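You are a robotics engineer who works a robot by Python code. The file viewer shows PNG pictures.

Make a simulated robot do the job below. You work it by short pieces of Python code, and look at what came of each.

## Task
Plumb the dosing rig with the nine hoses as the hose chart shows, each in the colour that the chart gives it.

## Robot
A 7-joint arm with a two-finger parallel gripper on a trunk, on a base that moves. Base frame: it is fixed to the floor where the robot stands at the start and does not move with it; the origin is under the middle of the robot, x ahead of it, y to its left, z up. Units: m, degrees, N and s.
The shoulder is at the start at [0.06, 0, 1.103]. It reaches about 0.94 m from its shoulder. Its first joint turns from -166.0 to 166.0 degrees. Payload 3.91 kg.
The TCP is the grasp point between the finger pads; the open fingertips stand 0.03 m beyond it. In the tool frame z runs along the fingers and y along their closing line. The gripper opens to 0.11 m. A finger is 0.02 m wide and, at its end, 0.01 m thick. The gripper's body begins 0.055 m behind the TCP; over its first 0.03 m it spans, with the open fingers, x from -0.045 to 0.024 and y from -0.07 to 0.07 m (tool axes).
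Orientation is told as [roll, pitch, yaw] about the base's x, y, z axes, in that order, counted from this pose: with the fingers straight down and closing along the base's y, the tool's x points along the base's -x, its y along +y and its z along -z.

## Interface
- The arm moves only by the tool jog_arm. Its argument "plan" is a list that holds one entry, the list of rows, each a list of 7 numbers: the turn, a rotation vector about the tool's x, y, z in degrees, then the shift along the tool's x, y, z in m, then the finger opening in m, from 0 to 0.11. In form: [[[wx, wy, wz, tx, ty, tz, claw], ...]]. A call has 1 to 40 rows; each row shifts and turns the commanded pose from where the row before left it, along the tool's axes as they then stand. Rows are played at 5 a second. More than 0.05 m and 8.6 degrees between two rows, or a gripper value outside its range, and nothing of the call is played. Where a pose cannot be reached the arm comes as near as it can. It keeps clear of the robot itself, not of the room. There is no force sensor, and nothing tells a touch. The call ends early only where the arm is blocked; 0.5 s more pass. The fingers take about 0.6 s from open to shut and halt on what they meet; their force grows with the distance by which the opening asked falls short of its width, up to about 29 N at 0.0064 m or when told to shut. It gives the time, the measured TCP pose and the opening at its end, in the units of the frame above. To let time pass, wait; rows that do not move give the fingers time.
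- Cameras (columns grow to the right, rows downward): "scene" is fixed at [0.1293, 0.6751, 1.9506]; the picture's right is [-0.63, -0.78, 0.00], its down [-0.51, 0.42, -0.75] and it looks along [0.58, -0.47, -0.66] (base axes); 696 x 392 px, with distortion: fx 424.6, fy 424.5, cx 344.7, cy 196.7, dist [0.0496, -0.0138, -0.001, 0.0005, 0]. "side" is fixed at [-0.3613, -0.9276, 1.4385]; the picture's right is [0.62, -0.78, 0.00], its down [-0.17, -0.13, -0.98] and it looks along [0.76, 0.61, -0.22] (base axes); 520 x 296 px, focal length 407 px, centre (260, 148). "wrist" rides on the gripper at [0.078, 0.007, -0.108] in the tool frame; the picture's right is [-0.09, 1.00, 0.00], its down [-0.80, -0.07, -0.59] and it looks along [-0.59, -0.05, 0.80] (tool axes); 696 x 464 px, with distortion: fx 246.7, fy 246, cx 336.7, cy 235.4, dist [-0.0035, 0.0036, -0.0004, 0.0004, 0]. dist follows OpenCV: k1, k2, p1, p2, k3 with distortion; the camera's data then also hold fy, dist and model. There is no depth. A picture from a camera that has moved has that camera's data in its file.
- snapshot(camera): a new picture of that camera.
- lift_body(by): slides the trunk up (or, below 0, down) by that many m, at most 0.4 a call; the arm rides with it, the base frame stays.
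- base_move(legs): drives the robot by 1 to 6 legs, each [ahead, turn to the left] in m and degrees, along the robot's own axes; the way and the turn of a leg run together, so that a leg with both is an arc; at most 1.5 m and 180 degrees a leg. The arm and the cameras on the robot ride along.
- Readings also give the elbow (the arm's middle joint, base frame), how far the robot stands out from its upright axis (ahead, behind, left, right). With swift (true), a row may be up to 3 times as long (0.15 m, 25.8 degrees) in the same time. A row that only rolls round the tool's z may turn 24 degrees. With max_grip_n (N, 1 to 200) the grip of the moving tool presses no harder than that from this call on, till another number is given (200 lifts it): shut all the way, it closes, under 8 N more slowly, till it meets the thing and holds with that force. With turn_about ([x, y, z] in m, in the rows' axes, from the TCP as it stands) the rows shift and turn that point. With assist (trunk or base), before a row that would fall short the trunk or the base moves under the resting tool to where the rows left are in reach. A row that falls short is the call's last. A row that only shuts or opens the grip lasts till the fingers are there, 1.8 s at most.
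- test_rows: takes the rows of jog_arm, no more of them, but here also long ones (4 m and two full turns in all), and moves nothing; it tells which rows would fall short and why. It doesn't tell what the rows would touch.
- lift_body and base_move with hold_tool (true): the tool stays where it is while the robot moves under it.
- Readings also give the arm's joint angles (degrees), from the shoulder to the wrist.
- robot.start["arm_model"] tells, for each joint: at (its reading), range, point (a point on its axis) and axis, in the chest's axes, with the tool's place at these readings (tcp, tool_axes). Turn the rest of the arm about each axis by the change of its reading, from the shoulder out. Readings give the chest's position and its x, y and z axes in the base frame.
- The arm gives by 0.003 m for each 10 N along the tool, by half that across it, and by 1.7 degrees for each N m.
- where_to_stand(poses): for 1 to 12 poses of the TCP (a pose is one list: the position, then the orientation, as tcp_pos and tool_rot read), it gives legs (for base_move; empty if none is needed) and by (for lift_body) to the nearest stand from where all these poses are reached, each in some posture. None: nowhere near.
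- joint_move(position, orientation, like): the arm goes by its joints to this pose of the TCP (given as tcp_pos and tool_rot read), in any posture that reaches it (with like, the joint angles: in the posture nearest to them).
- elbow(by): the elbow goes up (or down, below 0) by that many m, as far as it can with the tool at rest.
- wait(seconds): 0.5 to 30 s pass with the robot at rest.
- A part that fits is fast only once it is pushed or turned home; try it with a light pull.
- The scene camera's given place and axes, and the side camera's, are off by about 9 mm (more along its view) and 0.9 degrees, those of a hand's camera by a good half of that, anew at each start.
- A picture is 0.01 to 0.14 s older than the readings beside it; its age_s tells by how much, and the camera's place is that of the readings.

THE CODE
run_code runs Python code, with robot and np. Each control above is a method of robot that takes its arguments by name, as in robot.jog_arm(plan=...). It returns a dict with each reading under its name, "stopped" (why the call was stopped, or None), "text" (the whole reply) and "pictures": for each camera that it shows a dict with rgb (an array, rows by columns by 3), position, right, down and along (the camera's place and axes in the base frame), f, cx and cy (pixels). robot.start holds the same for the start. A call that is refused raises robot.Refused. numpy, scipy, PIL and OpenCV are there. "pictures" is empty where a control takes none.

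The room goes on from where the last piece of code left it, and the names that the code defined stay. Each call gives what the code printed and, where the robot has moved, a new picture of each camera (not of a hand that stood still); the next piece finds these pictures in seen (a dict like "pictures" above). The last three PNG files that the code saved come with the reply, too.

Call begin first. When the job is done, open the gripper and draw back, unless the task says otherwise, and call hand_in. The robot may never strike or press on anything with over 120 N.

Request:
begin()

```text
The code runs in /workdir/runs/start0.
t: 0.0
tcp_pos: [0.2827, -0.2148, 1.3794]
tool_rot: [-0.1, 0.0, 0.0]
finger_gap: 0.1099
joint angles: [-6.6, -13.8, -37.9, 89.6, -8.6, 101.3, -32.2]
elbow: [0.0022, -0.0302, 1.4797]
trunk travel left (down, up): [-0.548, 0.062]
robot x, y, heading: [0.0012, -0.0002, -0.0]
stands out: [0.336, 0.25, 0.258, 0.284]
chest position: [0.0005, 0.0002, 1.1031]
chest axes: [[1.0, 0.0, 0.0], [0.0, 1.0, -0.0001], [0.0, 0.0001, 1.0]]
at 0 s; pictures: scene, wrist, side
```

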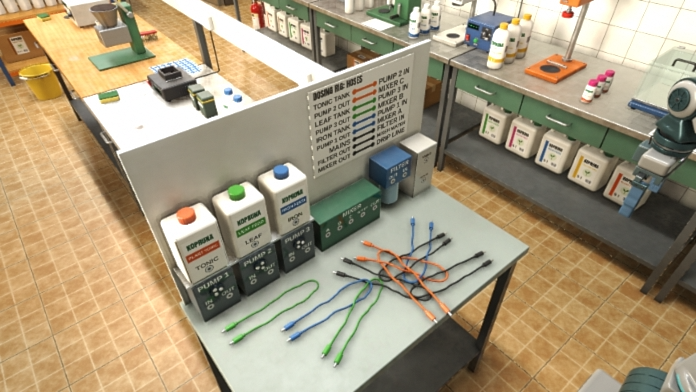

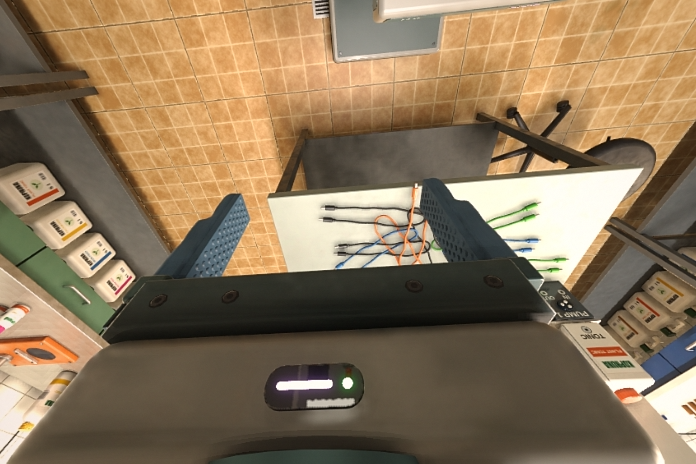

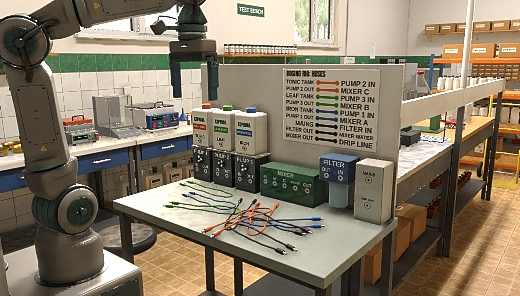

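```python
import cv2
from PIL import Image
st=robot.start
for k,v in st.items():
    if k!='pictures': print(k, v)
for k,p in st['pictures'].items():
    print(k,{a:b for a,b in p.items() if a!='rgb'}, p['rgb'].shape)
def up(img,box,s,name):
    x0,y0,x1,y1=box
    im=Image.fromarray(img[y0:y1,x0:x1]).resize((int((x1-x0)*s),int((y1-y0)*s)),Image.BICUBIC)
    im.save(name)
up(st['pictures']['scene']['rgb'],(150,40,540,392),3,'a.png')
up(st['pictures']['side']['rgb'],(160,50,420,290),4,'b.png')
```

```text
stopped None
text t: 0.0
tcp_pos: [0.2827, -0.2148, 1.3794]
tool_rot: [-0.1, 0.0, 0.0]
finger_gap: 0.1099
joint angles: [-6.6, -13.8, -37.9, 89.6, -8.6, 101.3, -32.2]
elbow: [0.0022, -0.0302, 1.4797]
trunk travel left (down, up): [-0.548, 0.062]
robot x, y, heading: [0.0012, -0.0002, -0.0]
stands out: [0.336, 0.25, 0.258, 0.284]
chest position: [0.0005, 0.0002, 1.1031]
chest axes: [[1.0, 0.0, 0.0], [0.0, 1.0, -0.0001], [0.0, 0.0001, 1.0]]
t 0.0
tcp_pos [0.2827, -0.2148, 1.3794]
tool_rot [-0.1, 0.0, 0.0]
finger_gap 0.1099
joint angles [-6.6, -13.8, -37.9, 89.6, -8.6, 101.3, -32.2]
elbow [0.0022, -0.0302, 1.4797]
trunk travel left (down, up) [-0.548, 0.062]
robot x, y, heading [0.0012, -0.0002, -0.0]
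stands out [0.336, 0.25, 0.258, 0.284]
chest position [0.0005, 0.0002, 1.1031]
chest axes [[1.0, 0.0, 0.0], [0.0, 1.0, -0.0001], [0.0, 0.0001, 1.0]]
arm_model {'at': [-6.59, -13.8, -37.86, 89.57, -8.59, 101.27, -32.15], 'range': [[-164.0, 164.0], [-84.0, 118.0], [-147.0, 147.0], [2.0, 147.0], [-164.0, 164.0], [-115.0, 115.0], [-172.0, 172.0]], 'point': [[0.06, -0.0001, -0.1599], [0.06, -0.0001, 0.0001], [0.033, -0.0032, 0.1108], [0.0014, -0.0302, 0.3762], [0.0852, -0.0896, 0.4348], [0.2828, -0.2138, 0.4813], [0.2828, -0.2138, 0.4113]], 'axis': [[0.0, 0.0001, -1.0], [-0.1147, 0.9934, 0.0001], [-0.2369, -0.0274, 0.9711], [0.5015, 0.8527, 0.1464], [0.8303, -0.5219, 0.1955], [0.5322, 0.8466, 0.0], [0.0, 0.0, -1.0]], 'slides': [False, False, False, False, False, False, False], 'tcp': [0.2828, -0.2138, 0.2763], 'tool_axes': [[-1.0, 0.0, 0.0], [0.0, 1.0, 0.0], [0.0, 0.0, -1.0]]}
scene {'position': array([0.1293, 0.6751, 1.9506]), 'right': array([-0.6295, -0.777 ,  0.    ]), 'down': array([-0.5137,  0.4161, -0.7503]), 'along': array([ 0.583 , -0.4723, -0.6611]), 'f': 424.6, 'cx': 344.7, 'cy': 196.7, 'fy': 424.5, 'dist': array([ 0.0496, -0.0138, -0.001 ,  0.0005,  0.    ]), 'model': 'radial', 'age_s': 0.114} (392, 696, 3)
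wrist {'position': array([ 0.205 , -0.2067,  1.4882]), 'right': array([ 8.750e-02,  9.961e-01, -6.000e-04]), 'down': array([ 0.8013, -0.07  ,  0.5941]), 'along': array([ 0.5918, -0.0525, -0.8044]), 'f': 246.7, 'cx': 336.7, 'cy': 235.4, 'fy': 246.0, 'dist': array([-0.0035,  0.0036, -0.0004,  0.0004,  0.    ]), 'model': 'radial', 'age_s': 0.03} (464, 696, 3)
side {'position': array([-0.3613, -0.9276,  1.4385]), 'right': array([ 0.6234, -0.7819,  0.    ]), 'down': array([-0.169 , -0.1347, -0.9764]), 'along': array([ 0.7634,  0.6087, -0.2161]), 'f': 406.6, 'cx': 260.0, 'cy': 148.0, 'age_s': 0.092} (296, 520, 3)
at 0 s; pictures: a.png, b.png
```

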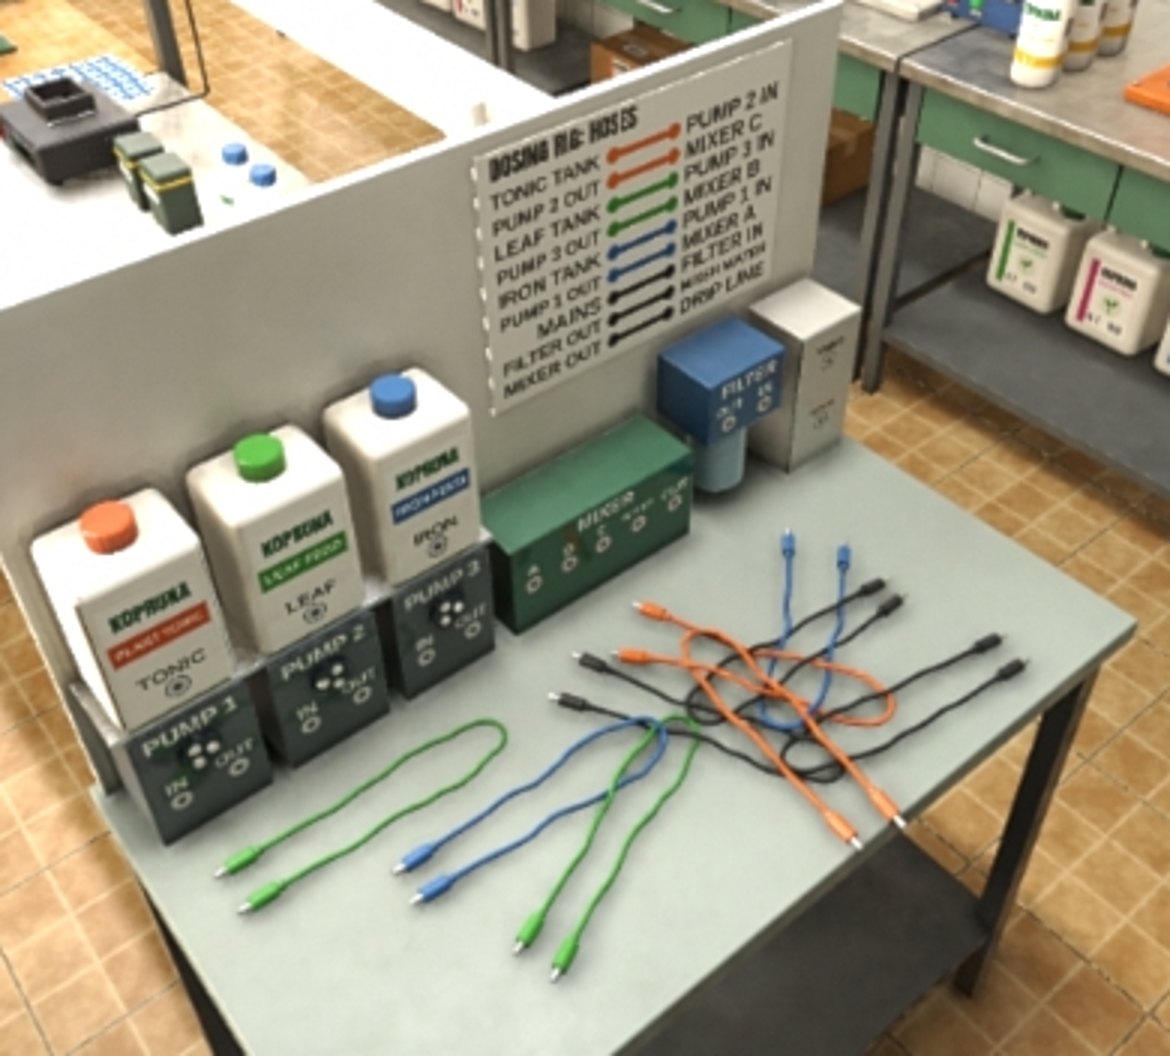

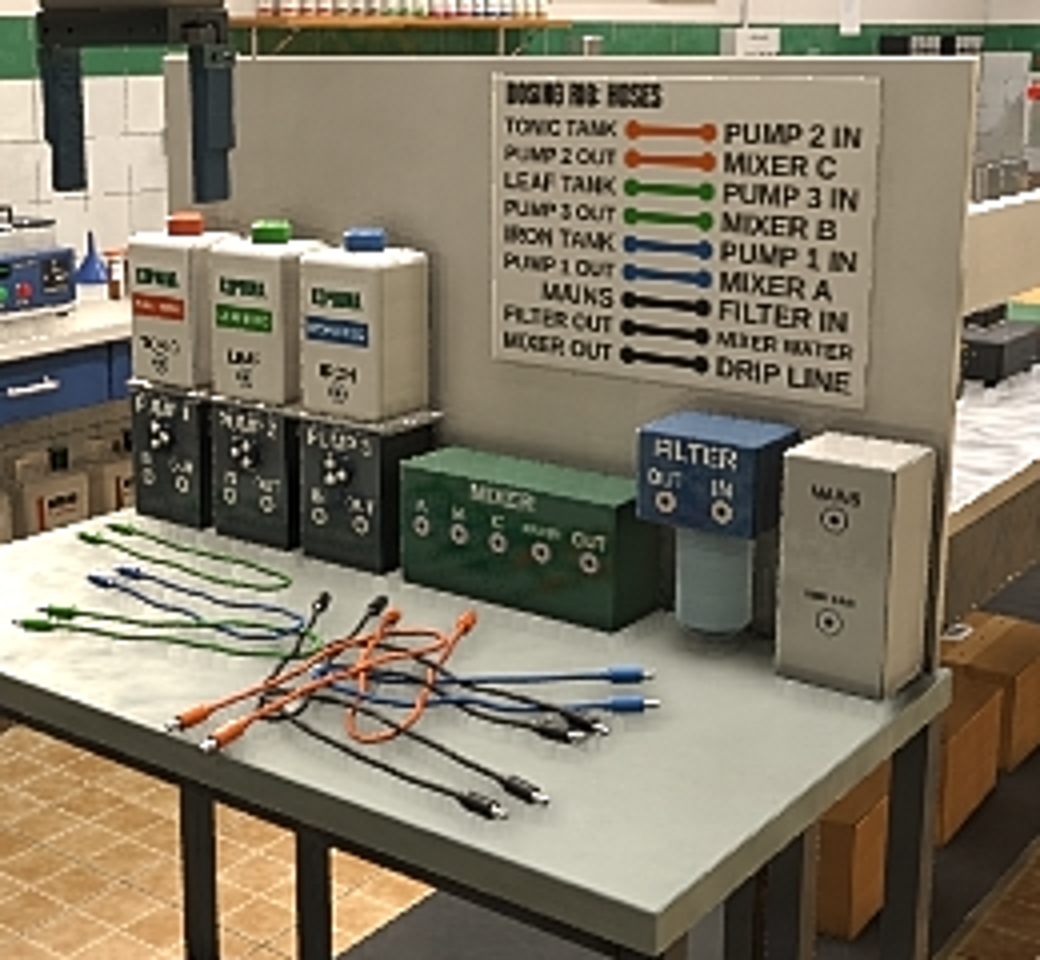

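```python
from scipy.spatial.transform import Rotation as Rot
np.set_printoptions(precision=4,suppress=True,linewidth=150)
R0=np.diag([-1.,1,-1])
def rpy2R(r): return Rot.from_euler('xyz',r,degrees=True).as_matrix()@R0
def R2rpy(R): return Rot.from_matrix(R@R0.T).as_euler('xyz',degrees=True)
def KD(p):
    K=np.array([[p['f'],0,p['cx']],[0,p.get('fy',p['f']),p['cy']],[0,0,1.]])
    return K,np.array(p.get('dist',np.zeros(5)),float)
def camR(p):
    M=np.array([p['right'],p['down'],p['along']]).T
    u,s,vt=np.linalg.svd(M); return u@vt
def ray(p,uv):
    K,D=KD(p)
    n=cv2.undistortPoints(np.array([[uv]],float),K,D)[0,0]
    d=camR(p)@np.array([n[0],n[1],1.]); return np.array(p['position']),d/np.linalg.norm(d)
def proj(p,X):
    K,D=KD(p); X=np.atleast_2d(np.array(X,float))
    c=(X-p['position'])@camR(p)
    uv,_=cv2.projectPoints(c,np.zeros(3),np.zeros(3),K,D)
    return uv[:,0,:].squeeze()
def tri(obs):
    A=np.zeros((3,3));b=np.zeros(3);rs=[]
    for p,uv in obs:
        o,d=ray(p,uv);M=np.eye(3)-np.outer(d,d);A+=M;b+=M@o;rs.append((o,M))
    X=np.linalg.solve(A,b)
    return X,[float(np.linalg.norm(M@(X-o))) for o,M in rs]
def onplane(p,uv,ax,val):
    o,d=ray(p,uv); return o+d*(val-o[ax])/d[ax]
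S0=st['pictures']['scene'];D0=st['pictures']['side'];W0=st['pictures']['wrist']
sc=lambda x,y:(150+(x+.5)/3-.5,40+(y+.5)/3-.5)
sd=lambda x,y:(160+(x+.5)/4-.5,50+(y+.5)/4-.5)
pts={'tonic':((178,685),(160,366)),'leaf':((315,611),(246,378)),'iron':((437,545),(338,391)),
'p1in':((182,799),(148,476)),'p1out':((239,766),(182,484)),'p2in':((311,723),(230,495)),'p2out':((361,693),(267,504)),'p3in':((427,657),(319,515)),'p3out':((473,630),(361,525)),
'A':((534,583),(421,526)),'B':((570,563),(459,534)),'C':((604,543),(498,542)),'W':((639,523),(541,552)),'MO':((675,502),(588,562)),
'fout':((729,423),(665,501)),'fin':((765,404),(721,512)),'mains':((829,361),(834,520)),'drip':((822,420),(829,622)),
'tabcornerR':((1137,622),(657,912)),'otip':((905,826),(203,748)),'otip2':((860,847),(168,729)),'boardtop':((843,2),(978,58))}
for k,(a,b) in pts.items():
    print(k,*tri([(S0,sc(*a)),(D0,sd(*b))]))
```

```text
tonic [0.9437 0.4908 1.0443] [0.009050125457119114, 0.009050125457118946]
leaf [0.9438 0.3495 1.047 ] [0.010322289181886426, 0.010322289181886452]
iron [0.9423 0.2096 1.0506] [0.010824816738689944, 0.01082481673869011]
p1in [0.9411 0.5197 0.9021] [0.011933730143119638, 0.011933730143119662]
p1out [0.9407 0.4596 0.9024] [0.01195857867936668, 0.011958578679366828]
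p2in [0.9409 0.3788 0.9031] [0.011613418239464265, 0.011613418239464294]
p2out [0.9414 0.3193 0.9032] [0.011142954171801675, 0.01114295417180157]
p3in [0.939  0.2386 0.9047] [0.012408514779170212, 0.012408514779170496]
p3out [0.9396 0.1778 0.9043] [0.012514697378590806, 0.0125146973785909]
A [0.9397 0.093  0.9204] [0.010993282494601254, 0.010993282494601117]
B [0.9386 0.0422 0.9213] [0.011446778030485417, 0.011446778030485518]
C [ 0.9382 -0.0078  0.9225] [0.01147653298307328, 0.011476532983073462]
W [ 0.9377 -0.061   0.9227] [0.011394713683706594, 0.011394713683706441]
MO [ 0.9368 -0.1171  0.9241] [0.011227048780556203, 0.01122704878055601]
fout [ 0.9381 -0.2001  1.0014] [0.01041083389796391, 0.010410833897963871]
fin [ 0.9369 -0.259   1.0016] [0.010615810446639132, 0.010615810446639309]
mains [ 0.9365 -0.3685  1.0149] [0.010456865001450365, 0.010456865001450344]
drip [ 0.9345 -0.37    0.9216] [0.010672552609128283, 0.010672552609128128]
tabcornerR [ 0.508  -0.4414  0.8579] [0.012138655545232179, 0.012138655545232397]
otip [ 0.4959 -0.0242  0.8613] [0.01194118342893223, 0.011941183428932127]
otip2 [0.5072 0.028  0.8601] [0.010953977991690891, 0.010953977991690924]
boardtop [ 1.0408 -0.4301  1.4107] [0.008133934281303603, 0.008133934281304128]
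at 0 s; pictures: none, as the robot has not moved
```

```python
cur={'r':robot.start}
LOG=[]
def upd(r):
    cur['r']=r
    if r.get('stopped'): print('STOPPED:',r['stopped'])
    return r
def pose(r=None):
    r=r or cur['r']; return np.array(r['tcp_pos'],float),rpy2R(r['tool_rot'])
grip={'g':0.11}
def mkrows(p0,Ra,p1,Rb,g,step=0.04,astep=8.0):
    rv=Rot.from_matrix(Ra.T@Rb).as_rotvec()
    n=int(max(1,np.ceil(np.linalg.norm(p1-p0)/step),np.ceil(np.degrees(np.linalg.norm(rv))/astep)))
    rows=[];R=Ra
    for i in range(n):
        t=R.T@((p1-p0)/n)
        rows.append([*map(float,np.degrees(rv/n)),*map(float,t),float(g)])
        R=R@Rot.from_rotvec(rv/n).as_matrix()
    return rows
p0,Ra=pose()
rows=mkrows(p0,Ra,np.array([0.58,-0.1,1.15]),rpy2R([0,0,0]),0.11)
print(robot.test_rows(plan=[rows])['text'])
r=upd(robot.jog_arm(plan=[rows]))
print(r['text']); print(r['pictures'].keys())
```

```text
every row is in reach
t: 2.5
tcp_pos: [0.5798, -0.0986, 1.1494]
tool_rot: [-0.1, 0.1, 0.0]
finger_gap: 0.1099
joint angles: [-9.2, 25.8, -27.9, 85.7, 12.3, 71.7, -20.2]
elbow: [0.2555, 0.0151, 1.4326]
joints allow a turn about the tool's z of: [230.0, -160.0]
trunk travel left (down, up): [-0.548, 0.062]
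robot x, y, heading: [0.0012, -0.0002, -0.0]
stands out: [0.63, 0.25, 0.258, 0.258]
chest position: [-0.0, 0.0002, 1.1031]
chest axes: [[1.0, 0.0, 0.0005], [0.0, 1.0, -0.0001], [-0.0005, 0.0001, 1.0]]
dict_keys([])
at 3 s; pictures: scene, wrist, side
```

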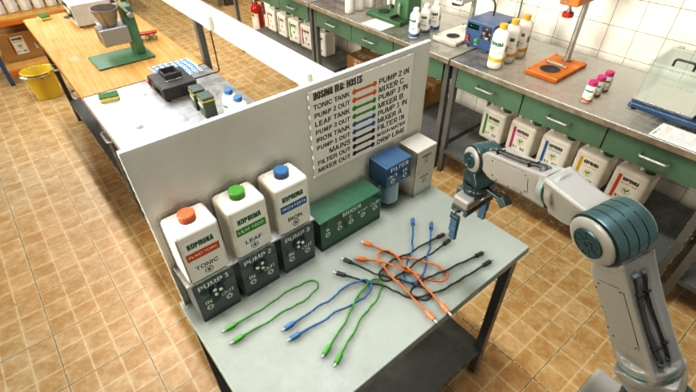

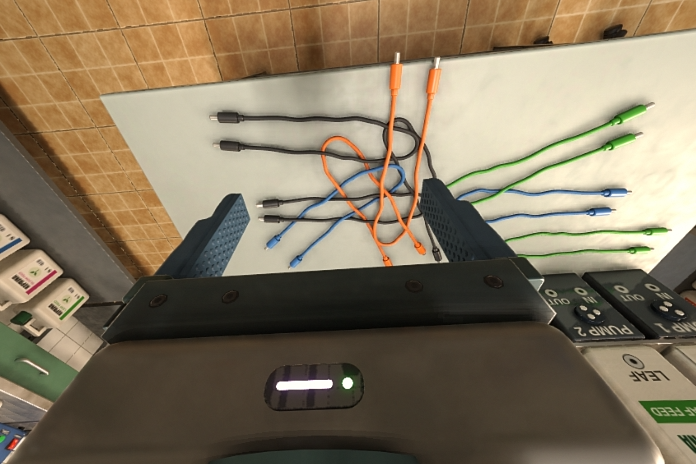

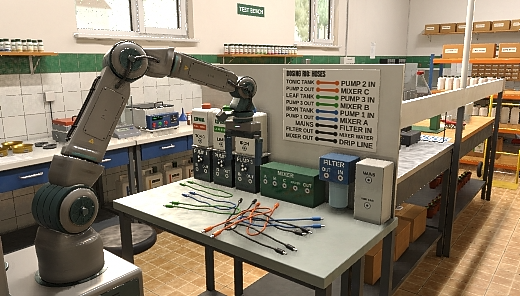

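```python
def jog(rows,**kw):
    r=None
    for i in range(0,len(rows),40):
        r=upd(robot.jog_arm(plan=[rows[i:i+40]],**kw))
        if r.get('stopped'): break
    return r
def goto(p,R=None,g=None,step=0.04,astep=8.0,check=True,**kw):
    p0,Ra=pose()
    if R is None: R=Ra
    R=np.array(R,float)
    if R.shape==(3,): R=rpy2R(R)
    if g is not None: grip['g']=g
    rows=mkrows(p0,Ra,np.array(p,float),R,grip['g'],step,astep)
    if check and len(rows)<=40:
        t=robot.test_rows(plan=[rows])['text']
        if 'every row is in reach' not in t:
            raise RuntimeError('reach: '+t)
    r=jog(rows,**kw)
    p1,R1=pose()
    e=np.linalg.norm(p1-p); a=np.degrees(Rot.from_matrix(R1.T@R).magnitude())
    if e>0.003 or a>1: print('pose err',p1-p,a)
    return r
SN=[]
def snap(cam='wrist'):
    r=robot.snapshot(camera=cam)
    p=dict(r['pictures'][cam])
    rr=r if 'tcp_pos' in r else cur['r']
    p['tcp']=np.array(rr['tcp_pos'],float);p['rpy']=np.array(rr['tool_rot'],float);p['cam']=cam;p['gap']=rr.get('finger_gap')
    SN.append(p);p['id']=len(SN)-1
    return p
r=robot.snapshot(camera='wrist');print(r.keys(), r['text'])
goto([0.68,-0.08,1.08],[0,0,0]);a=snap()
up(a['rgb'],(100,0,600,280),3,'a.png')
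goto([0.70,0.3,1.08],[0,0,0]);b=snap()
up(b['rgb'],(100,0,600,280),3,'b.png')
for p in (a,b,W0):
    if 'tcp' not in p: p['tcp']=np.array(st['tcp_pos']);p['rpy']=np.array(st['tool_rot'])
    R=rpy2R(p['rpy']);print(p['tcp'],p['rpy'],R.T@(p['position']-p['tcp']),(R.T@camR(p)).T.ravel())
```

```text
dict_keys(['stopped', 'text', 'taken', 'pictures']) taken
[ 0.6788 -0.0791  1.0822] [-0.1  0.   0. ] [ 0.0763  0.0059 -0.1084] [-0.0889  0.996  -0.0005 -0.8019 -0.0719 -0.5932 -0.5909 -0.0523  0.8051]
[0.701  0.2991 1.0811] [-0.2  0.  -0.1] [ 0.0765  0.0078 -0.1083] [-0.0868  0.9962 -0.0017 -0.8005 -0.0708 -0.5951 -0.593  -0.0503  0.8036]
[ 0.2827 -0.2148  1.3794] [-0.1  0.   0. ] [ 0.0777  0.0079 -0.1088] [-0.0875  0.9962 -0.0011 -0.8013 -0.0711 -0.594  -0.5918 -0.0511  0.8045]
at 6 s; pictures: scene, wrist, side, a.png, b.png
```

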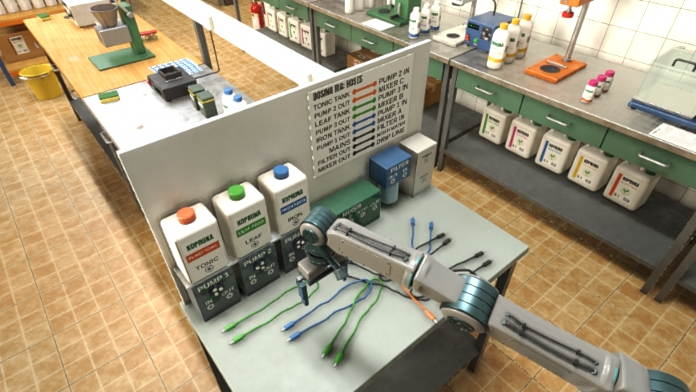

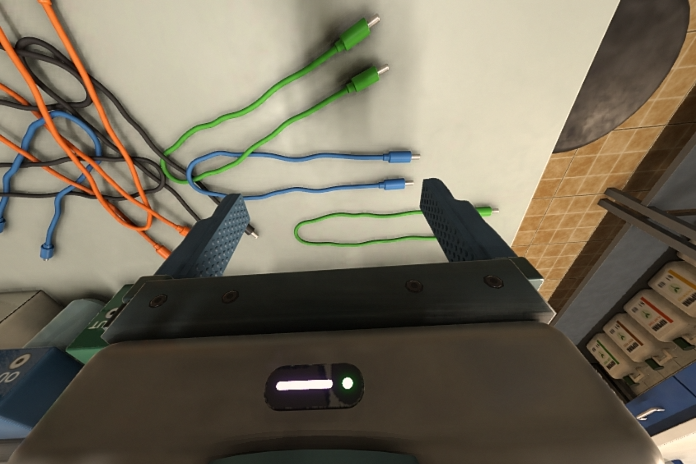

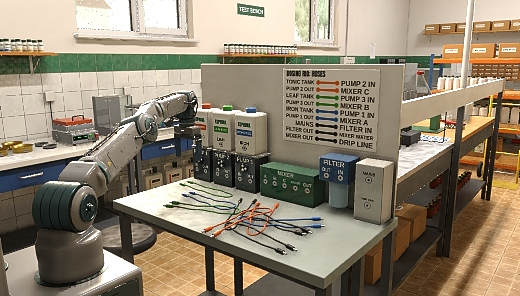

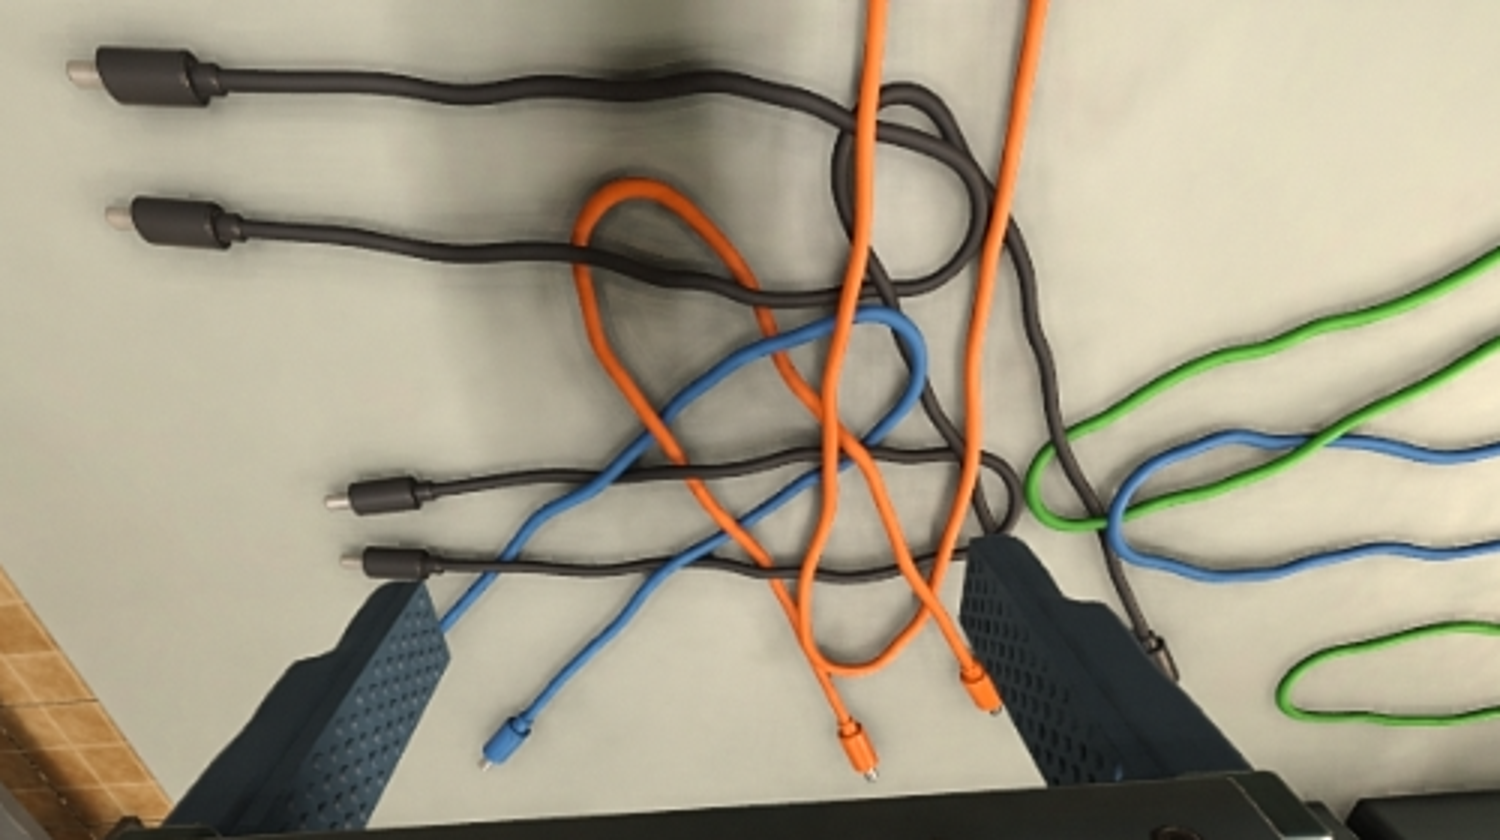

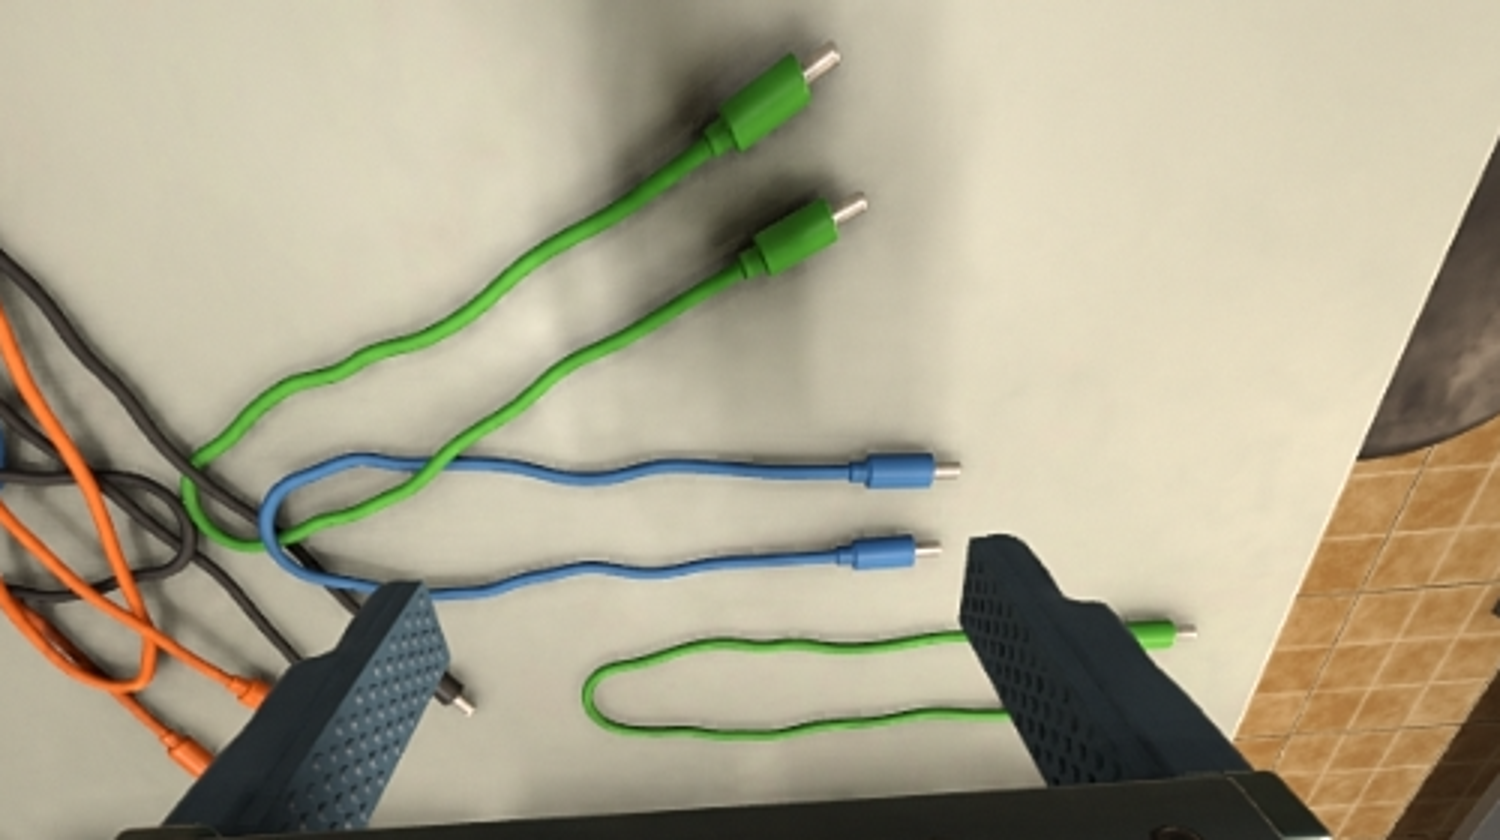

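```python
goto([0.5,0.0,1.2],[0,0,0])
print(cur['r']['tcp_pos'],cur['r']['tool_rot'])
for i in range(4):
    r=jog([[0,0,0,0,0,0,0.11]]);s=snap();print(r['tcp_pos'],r['tool_rot'],s['position'],s['along'])
r=upd(robot.base_move(legs=[[0,40],[0.12,0],[0,-40],[0.06,0]]));print(r['text'])
```

```text
pose err [ 0.0005 -0.0008 -0.0029] 0.4472134138610012
[0.5005, -0.0008, 1.1971] [0.4, -0.2, 0.0]
[0.5002, -0.0009, 1.1972] [0.3, -0.2, 0.0] [0.4226 0.0053 1.3059] [ 0.5947 -0.0481 -0.8025]
[0.5004, -0.0006, 1.1971] [0.3, -0.2, 0.0] [0.4229 0.0056 1.3058] [ 0.5945 -0.0483 -0.8027]
[0.5005, -0.0005, 1.1971] [0.3, -0.2, 0.0] [0.423  0.0057 1.3058] [ 0.5945 -0.0484 -0.8026]
[0.5005, -0.0005, 1.1971] [0.3, -0.2, 0.0] [0.423  0.0057 1.3058] [ 0.5945 -0.0484 -0.8026]
t: 15.9
tcp_pos: [0.653, 0.0779, 1.1977]
tool_rot: [0.5, 0.1, 0.1]
finger_gap: 0.1099
joint angles: [-27.0, 10.1, -31.3, 98.9, 6.0, 72.6, -5.6]
elbow: [0.3093, 0.1064, 1.4736]
trunk travel left (down, up): [-0.548, 0.062]
robot x, y, heading: [0.1516, 0.0816, 0.0]
stands out: [0.546, 0.25, 0.258, 0.258]
chest position: [0.153, 0.0763, 1.1024]
chest axes: [[1.0, 0.0017, -0.0006], [-0.0017, 1.0, -0.0001], [0.0006, 0.0001, 1.0]]
at 16 s; pictures: scene, wrist, side
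```

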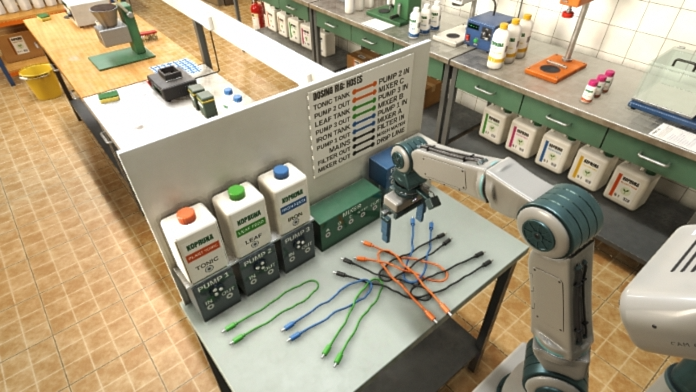

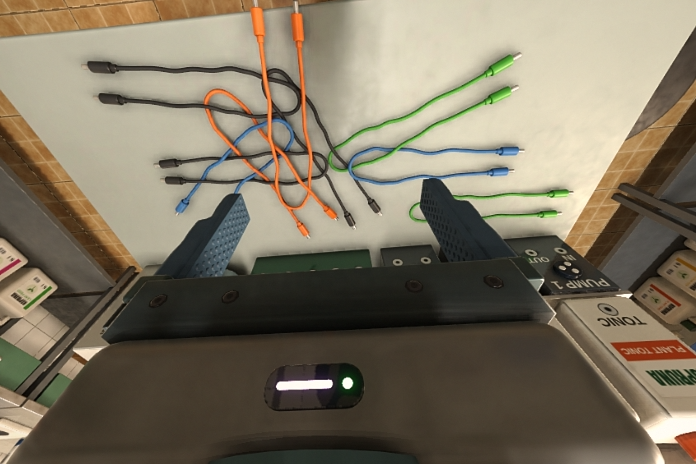

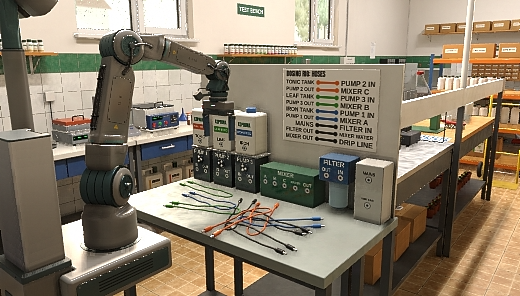

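```python
CAL=[]
def rot180(p,name,s=2,box=None):
    img=p['rgb']
    if box is None: box=(0,0,696,300)
    x0,y0,x1,y1=box
    Image.fromarray(img[y0:y1,x0:x1]).resize((int((x1-x0)*s),int((y1-y0)*s)),Image.BICUBIC).rotate(180).save(name)
for i,(p,o) in enumerate([([0.82,0.0,1.0],[0,-65,0]),([0.82,-0.27,1.02],[0,-75,0]),([0.82,0.35,1.03],[0,-75,0])]):
    goto(p,o);robot.wait(seconds=0.5);s=snap();CAL.append(s);rot180(s,'abc'[i]+'.png');print(cur['r']['joint angles'],s['tcp'],s['rpy'])
```

```text
[55.0, 53.3, 56.9, 120.4, 12.4, -40.7, -52.5] [ 0.82   -0.0006  0.9998] [  0.  -65.1  -0.1]
[83.1, 74.0, 69.6, 97.5, -21.6, -10.7, -51.4] [ 0.8208 -0.2705  1.0217] [ -0.5 -75.    0.4]
pose err [-0.0025  0.0022  0.0003] 0.31115079581709754
[11.0, 65.7, 65.1, 107.8, 30.2, -79.9, -62.2] [0.8175 0.3522 1.0303] [ -0.5 -75.    0.2]
at 26 s; pictures: scene, wrist, side, a.png, b.png, c.png
```

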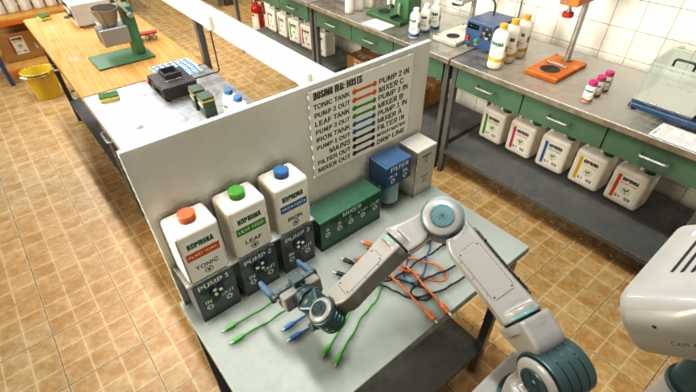

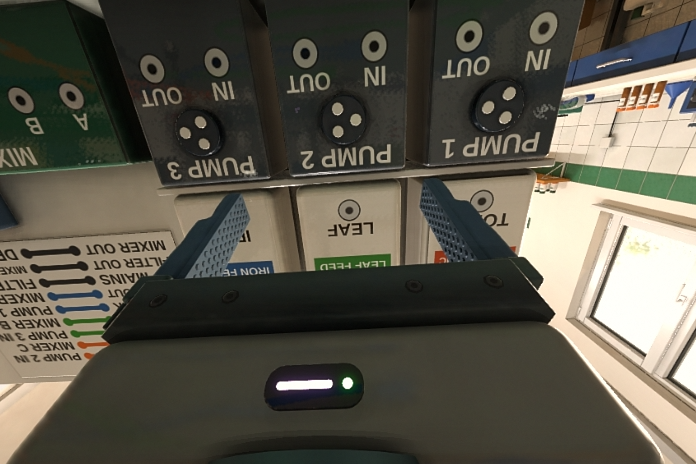

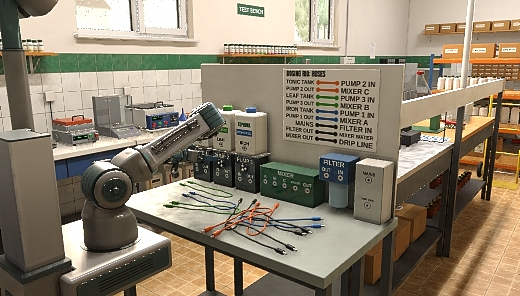

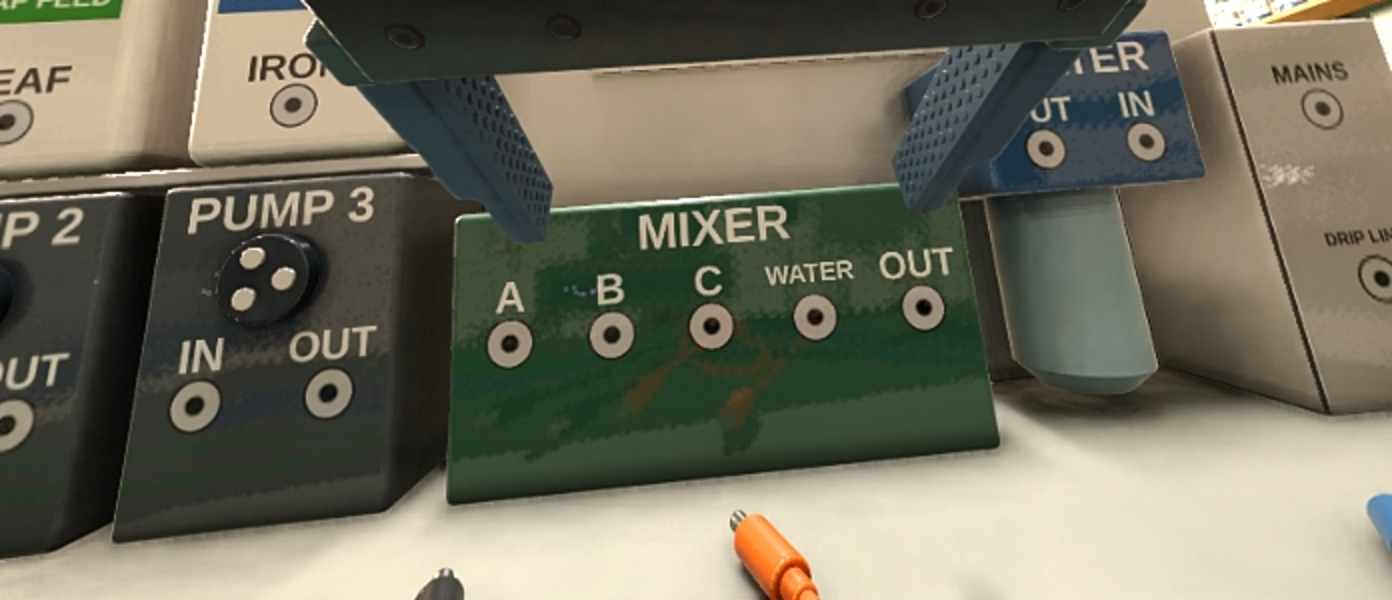

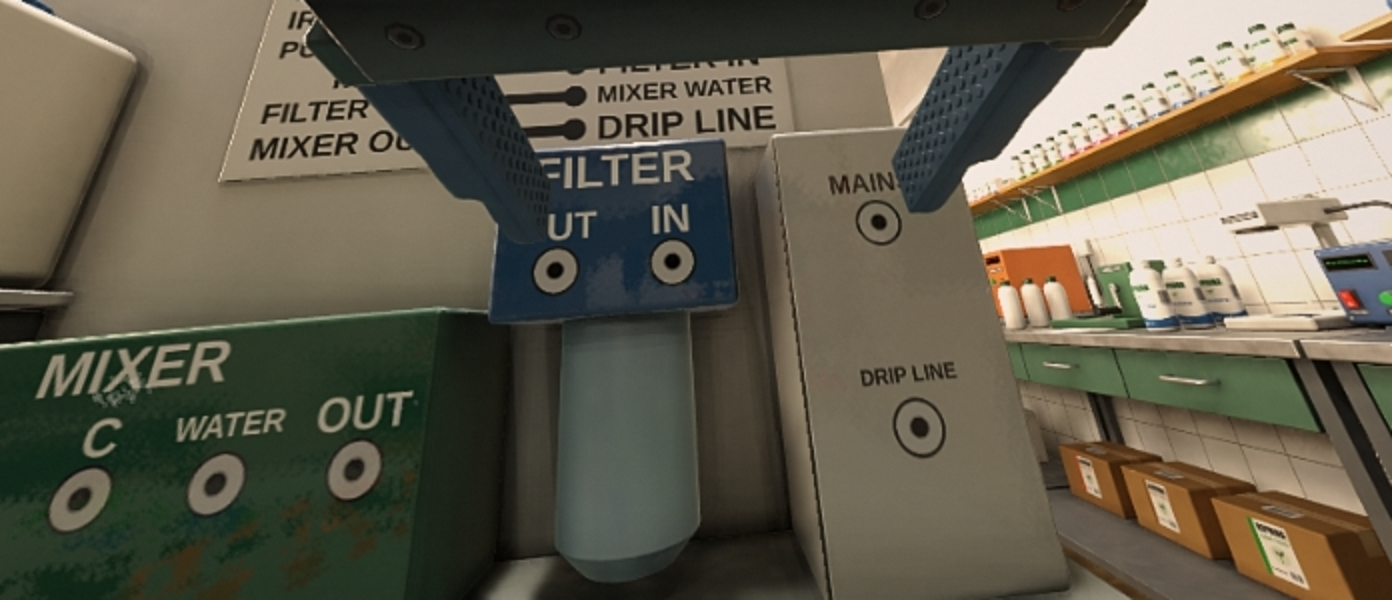

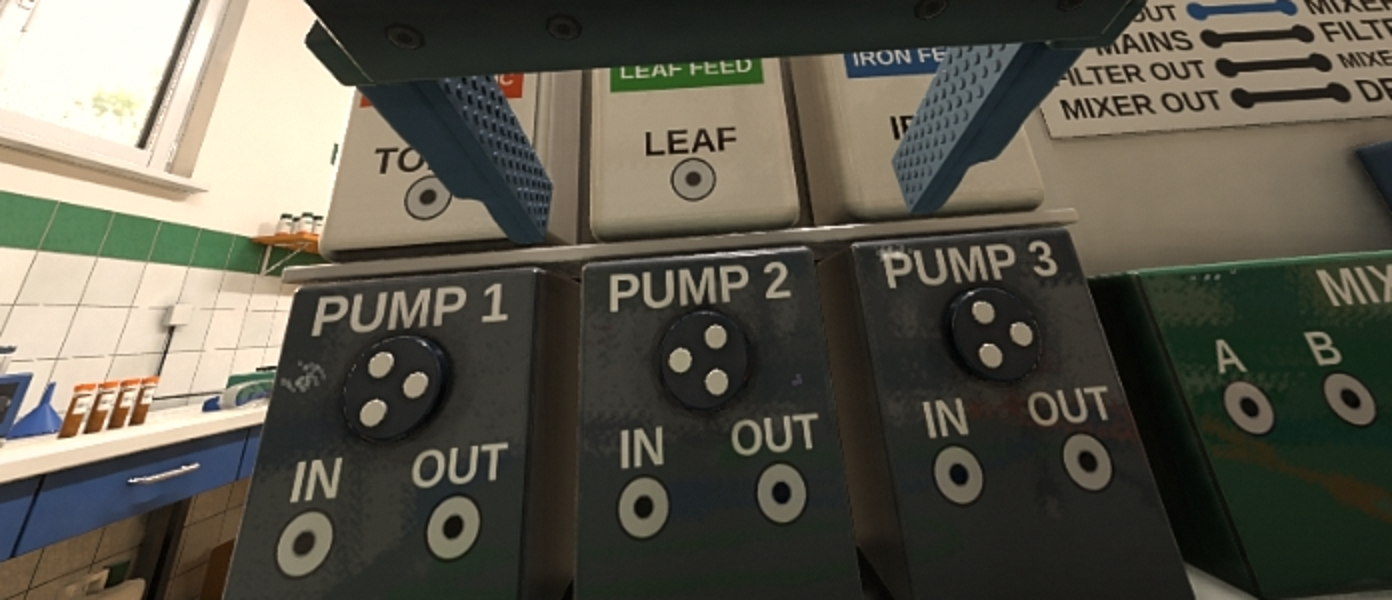

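```python
def Rz_tool(R,a): return R@Rot.from_euler('z',a,degrees=True).as_matrix()
views=[([0.84,0.45,1.06],[0,-55,10],0),([0.84,0.38,1.10],[0,-50,0],30),([0.85,0.30,0.97],[0,-35,0],0),([0.84,0.22,1.06],[0,-50,20],-30),
([0.85,0.12,0.97],[0,-35,0],0),([0.83,0.05,1.04],[0,-50,-20],35),([0.85,-0.06,0.97],[0,-35,0],0),([0.84,-0.15,1.04],[0,-50,15],-35),
([0.85,-0.25,1.05],[0,-35,0],0),([0.84,-0.33,1.03],[0,-50,-15],25),([0.78,-0.15,1.12],[0,-55,0],0),([0.78,0.1,1.12],[0,-55,0],0)]
for p,o,a in views:
    try:
        goto(p,Rz_tool(rpy2R(o),a));robot.wait(seconds=0.5);s=snap();CAL.append(s);print(cur['r']['joint angles'],cur['r']['elbow'],s['tcp'],s['rpy'])
    except Exception as e: print(e)
```

```text
[3.4, 65.1, 72.3, 87.6, 58.4, -62.2, -90.4] [0.5637, 0.0915, 1.2528] [0.8387 0.4491 1.0596] [  0.5 -55.1  10. ]
pose err [ 0.0024 -0.0017 -0.0008] 0.33652639129893813
[10.5, 63.6, 80.1, 88.8, 66.3, -72.2, -63.9] [0.5556, 0.0508, 1.2668] [0.8424 0.3783 1.0992] [ 31.1 -41.5 -41.9]
[18.1, 70.8, 74.2, 90.6, 74.3, -64.9, -99.9] [0.5658, -0.0001, 1.2206] [0.8484 0.2995 0.971 ] [  0.  -34.8  -0.4]
[39.9, 60.4, 78.5, 106.7, 67.7, -40.5, -141.4] [0.4933, -0.11, 1.2827] [0.8404 0.2213 1.0605] [-31.  -41.5  62.2]
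[41.5, 68.1, 74.9, 101.1, 75.0, -55.0, -110.1] [0.5019, -0.1294, 1.2325] [0.8503 0.1177 0.9702] [ -0.2 -34.9  -0.2]
[49.5, 65.8, 82.0, 111.0, 58.2, -70.1, -51.1] [0.4669, -0.1632, 1.2536] [0.8295 0.0501 1.0396] [ 34.3 -38.7 -67.3]
pose err [ 0.0016  0.0026 -0.0002] 0.5146408801801003
[58.7, 68.5, 73.5, 97.3, 84.3, -44.1, -133.9] [0.4272, -0.2108, 1.2313] [ 0.8516 -0.0574  0.9698] [ -0.2 -35.3   0.5]
reach: would fall short: row 5, 6, 7 (row 5: joint 7 at its end (1 is at the shoulder); short by 0.012 m and 5.0 degrees; another posture of the arm reaches the last pose; with assist the robot looks for a place from which the rows are in reach)
[68.8, 76.3, 89.3, 74.7, 99.5, -58.3, -172.7] [0.3825, -0.2509, 1.1921] [ 0.8487 -0.2522  1.0505] [  0.2 -34.8  -0.2]
[76.4, 78.8, 84.6, 81.2, 79.3, -40.2, -124.7] [0.3379, -0.2764, 1.1745] [ 0.8404 -0.329   1.03  ] [ 27.  -43.9 -51.2]
[85.1, 66.6, 92.8, 110.7, 78.0, -37.6, -136.3] [0.2819, -0.2631, 1.2573] [ 0.7789 -0.1503  1.118 ] [ -0.7 -54.8   0.5]
[59.0, 59.7, 93.9, 121.4, 61.5, -58.9, -96.6] [0.4128, -0.186, 1.2994] [0.7806 0.1007 1.1223] [  0.  -55.2  -0.2]
at 51 s; pictures: scene, wrist, side
```

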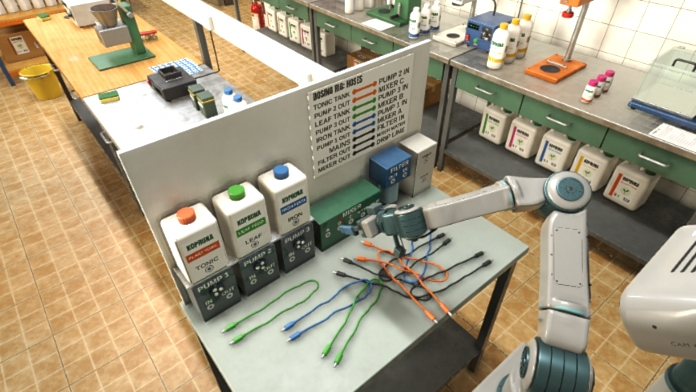

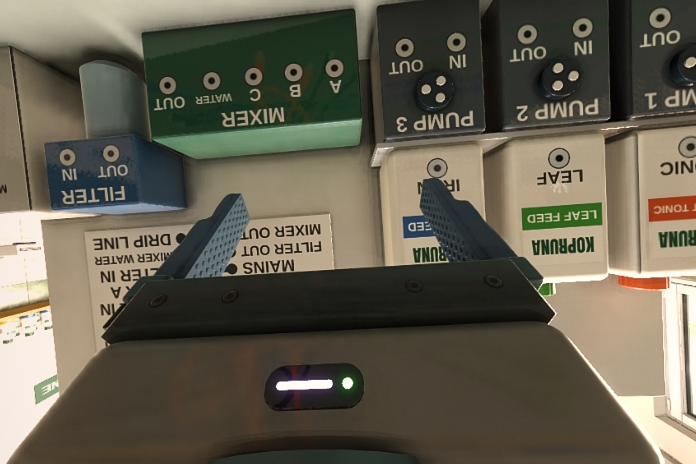

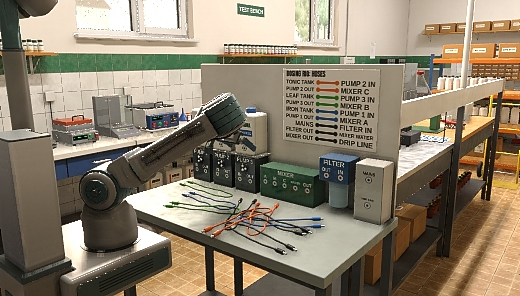

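```python
from scipy.optimize import least_squares
from scipy import ndimage as ndi
SOCK={k:tri([(S0,sc(*a)),(D0,sd(*b))])[0] for k,(a,b) in pts.items() if k not in('tabcornerR','otip','otip2','boardtop')}
def patch(p,C,half=0.025,res=0.00025,e1=(0,-1,0),e2=(0,0,-1),half2=None):
    n=int(round(half/res));m=int(round((half2 or half)/res))
    g=np.arange(-n,n+1)*res;h=np.arange(-m,m+1)*res
    U,V=np.meshgrid(g,h)
    X=np.array(C)+U[...,None]*np.array(e1,float)+V[...,None]*np.array(e2,float)
    c=(X.reshape(-1,3)-p['position'])@camR(p)
    K,D=KD(p)
    z=np.maximum(c[:,2],1e-3)
    x=c[:,0]/z;y=c[:,1]/z;r2=x*x+y*y
    f=1+D[0]*r2+D[1]*r2*r2
    xd=x*f+2*D[2]*x*y+D[3]*(r2+2*x*x);yd=y*f+D[2]*(r2+2*y*y)+2*D[3]*x*y
    u=(K[0,0]*xd+K[0,2]).reshape(U.shape).astype(np.float32);v=(K[1,1]*yd+K[1,2]).reshape(U.shape).astype(np.float32)
    return cv2.remap(p['rgb'],u,v,cv2.INTER_CUBIC)
# gripper mask (open)
gm=np.zeros((464,696),np.uint8)
cv2.fillPoly(gm,[np.array([(0,464),(100,335),(135,280),(155,272),(195,220),(228,190),(245,190),(254,220),(228,272),(440,259),(417,205),(420,175),(440,175),(470,198),(520,255),(548,275),(560,322),(696,464)])],1)
def sockT(res=0.00025):
    g=np.arange(-46,47)*res;r=np.hypot(*np.meshgrid(g,g))
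    T=np.where(r<0.0042,0.1,np.where(r<0.0098,1,0.15)).astype(np.float32)
    return cv2.GaussianBlur(T,(0,0),2.5),(r<0.0111).astype(np.float32)
T,TM=sockT()
def findsock(p,C,half=0.028):
    im=patch(p,C,half);g=im.astype(np.float32).mean(2)
    m=cv2.matchTemplate(g,T,cv2.TM_CCOEFF_NORMED,mask=TM);m[~np.isfinite(m)]=0
    j,i=np.unravel_index(np.argmax(m),m.shape);sc_=m[j,i];di=dj=0
    if 0<i<m.shape[1]-1 and 0<j<m.shape[0]-1:
        di=0.5*(m[j,i-1]-m[j,i+1])/(m[j,i-1]-2*m[j,i]+m[j,i+1]);dj=0.5*(m[j-1,i]-m[j+1,i])/(m[j-1,i]-2*m[j,i]+m[j+1,i])
    c=(m.shape[0]-1)/2
    X=np.array(C)+np.array([0,-(i+di-c),-(j+dj-c)])*0.00025
    return X,sc_,im
def visible(p,X,mg=14):
    if ((X-p['position'])@p['along'])<0.03: return False
    c=(X-p['position'])@camR(p)
    if abs(c[0]/c[2])>1.5 or abs(c[1]/c[2])>1.1: return False
    u,v=proj(p,X)
    if not(mg<u<696-mg and mg<v<464-mg): return False
    return not gm[int(v)-mg:int(v)+mg,int(u)-mg:int(u)+mg].any()
OBS=[];tiles=[]
for ci,p in enumerate(CAL):
    for k,C in SOCK.items():
        if visible(p,C,10):
            X,s_,im=findsock(p,C)
            if s_>0.7: OBS.append((ci,k,proj(p,X),s_))
            tiles.append(cv2.resize(im,(112,112)))
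print(len(OBS),len(tiles))
while len(tiles)%12: tiles.append(np.zeros_like(tiles[0]))
Image.fromarray(np.vstack([np.hstack(tiles[i:i+12]) for i in range(0,len(tiles),12)])).save('a.png')
for k in SOCK:
    o=[(CAL[ci],uv) for ci,kk,uv,s_ in OBS if kk==k]
    if len(o)>1:
        X,e=tri(o);print(k,len(o),X,np.round(np.array(e)*1000,1))
```

```text
79 112
tonic 2 [0.9501 0.4991 1.0563] [1.7 1.7]
leaf 5 [0.9548 0.3582 1.0562] [0.9 2.  2.5 1.5 0.4]
iron 5 [0.953  0.2159 1.0566] [0.9 1.1 1.5 0.6 1.3]
p1in 2 [0.9513 0.5281 0.9103] [0.1 0.1]
p1out 3 [0.95   0.4672 0.9115] [1.  0.7 0.6]
p2in 5 [0.9523 0.3886 0.9102] [1.3 1.4 3.  0.4 1.2]
p2out 6 [0.952 0.328 0.91 ] [1.1 1.2 2.8 1.  0.6 1.1]
p3in 6 [0.9519 0.2468 0.9108] [1.6 1.6 1.6 1.3 1.1 0.4]
p3out 5 [0.9525 0.187  0.9113] [1.  0.7 0.6 0.7 0.8]
A 7 [0.9515 0.1024 0.9262] [1.5 2.9 0.1 4.2 0.8 1.3 0.3]
B 5 [0.9385 0.0452 0.9338] [ 6.2 10.8  7.7  2.1  9.3]
C 7 [ 0.941  -0.0029  0.9322] [ 6.2  6.6 13.9  2.9  5.7  1.2  8.5]
W 7 [ 0.9411 -0.0542  0.932 ] [ 6.8  6.4 14.5  3.8  5.6  1.1  7.3]
MO 5 [ 0.9531 -0.1078  0.9264] [1.2 1.  0.3 1.2 0.7]
fout 5 [ 0.9357 -0.1935  1.0084] [6.8 4.6 3.7 0.6 5. ]
fin 4 [ 0.9521 -0.2491  1.0045] [1.4 1.3 2.6 1.2]
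at 51 s; pictures: a.png
```

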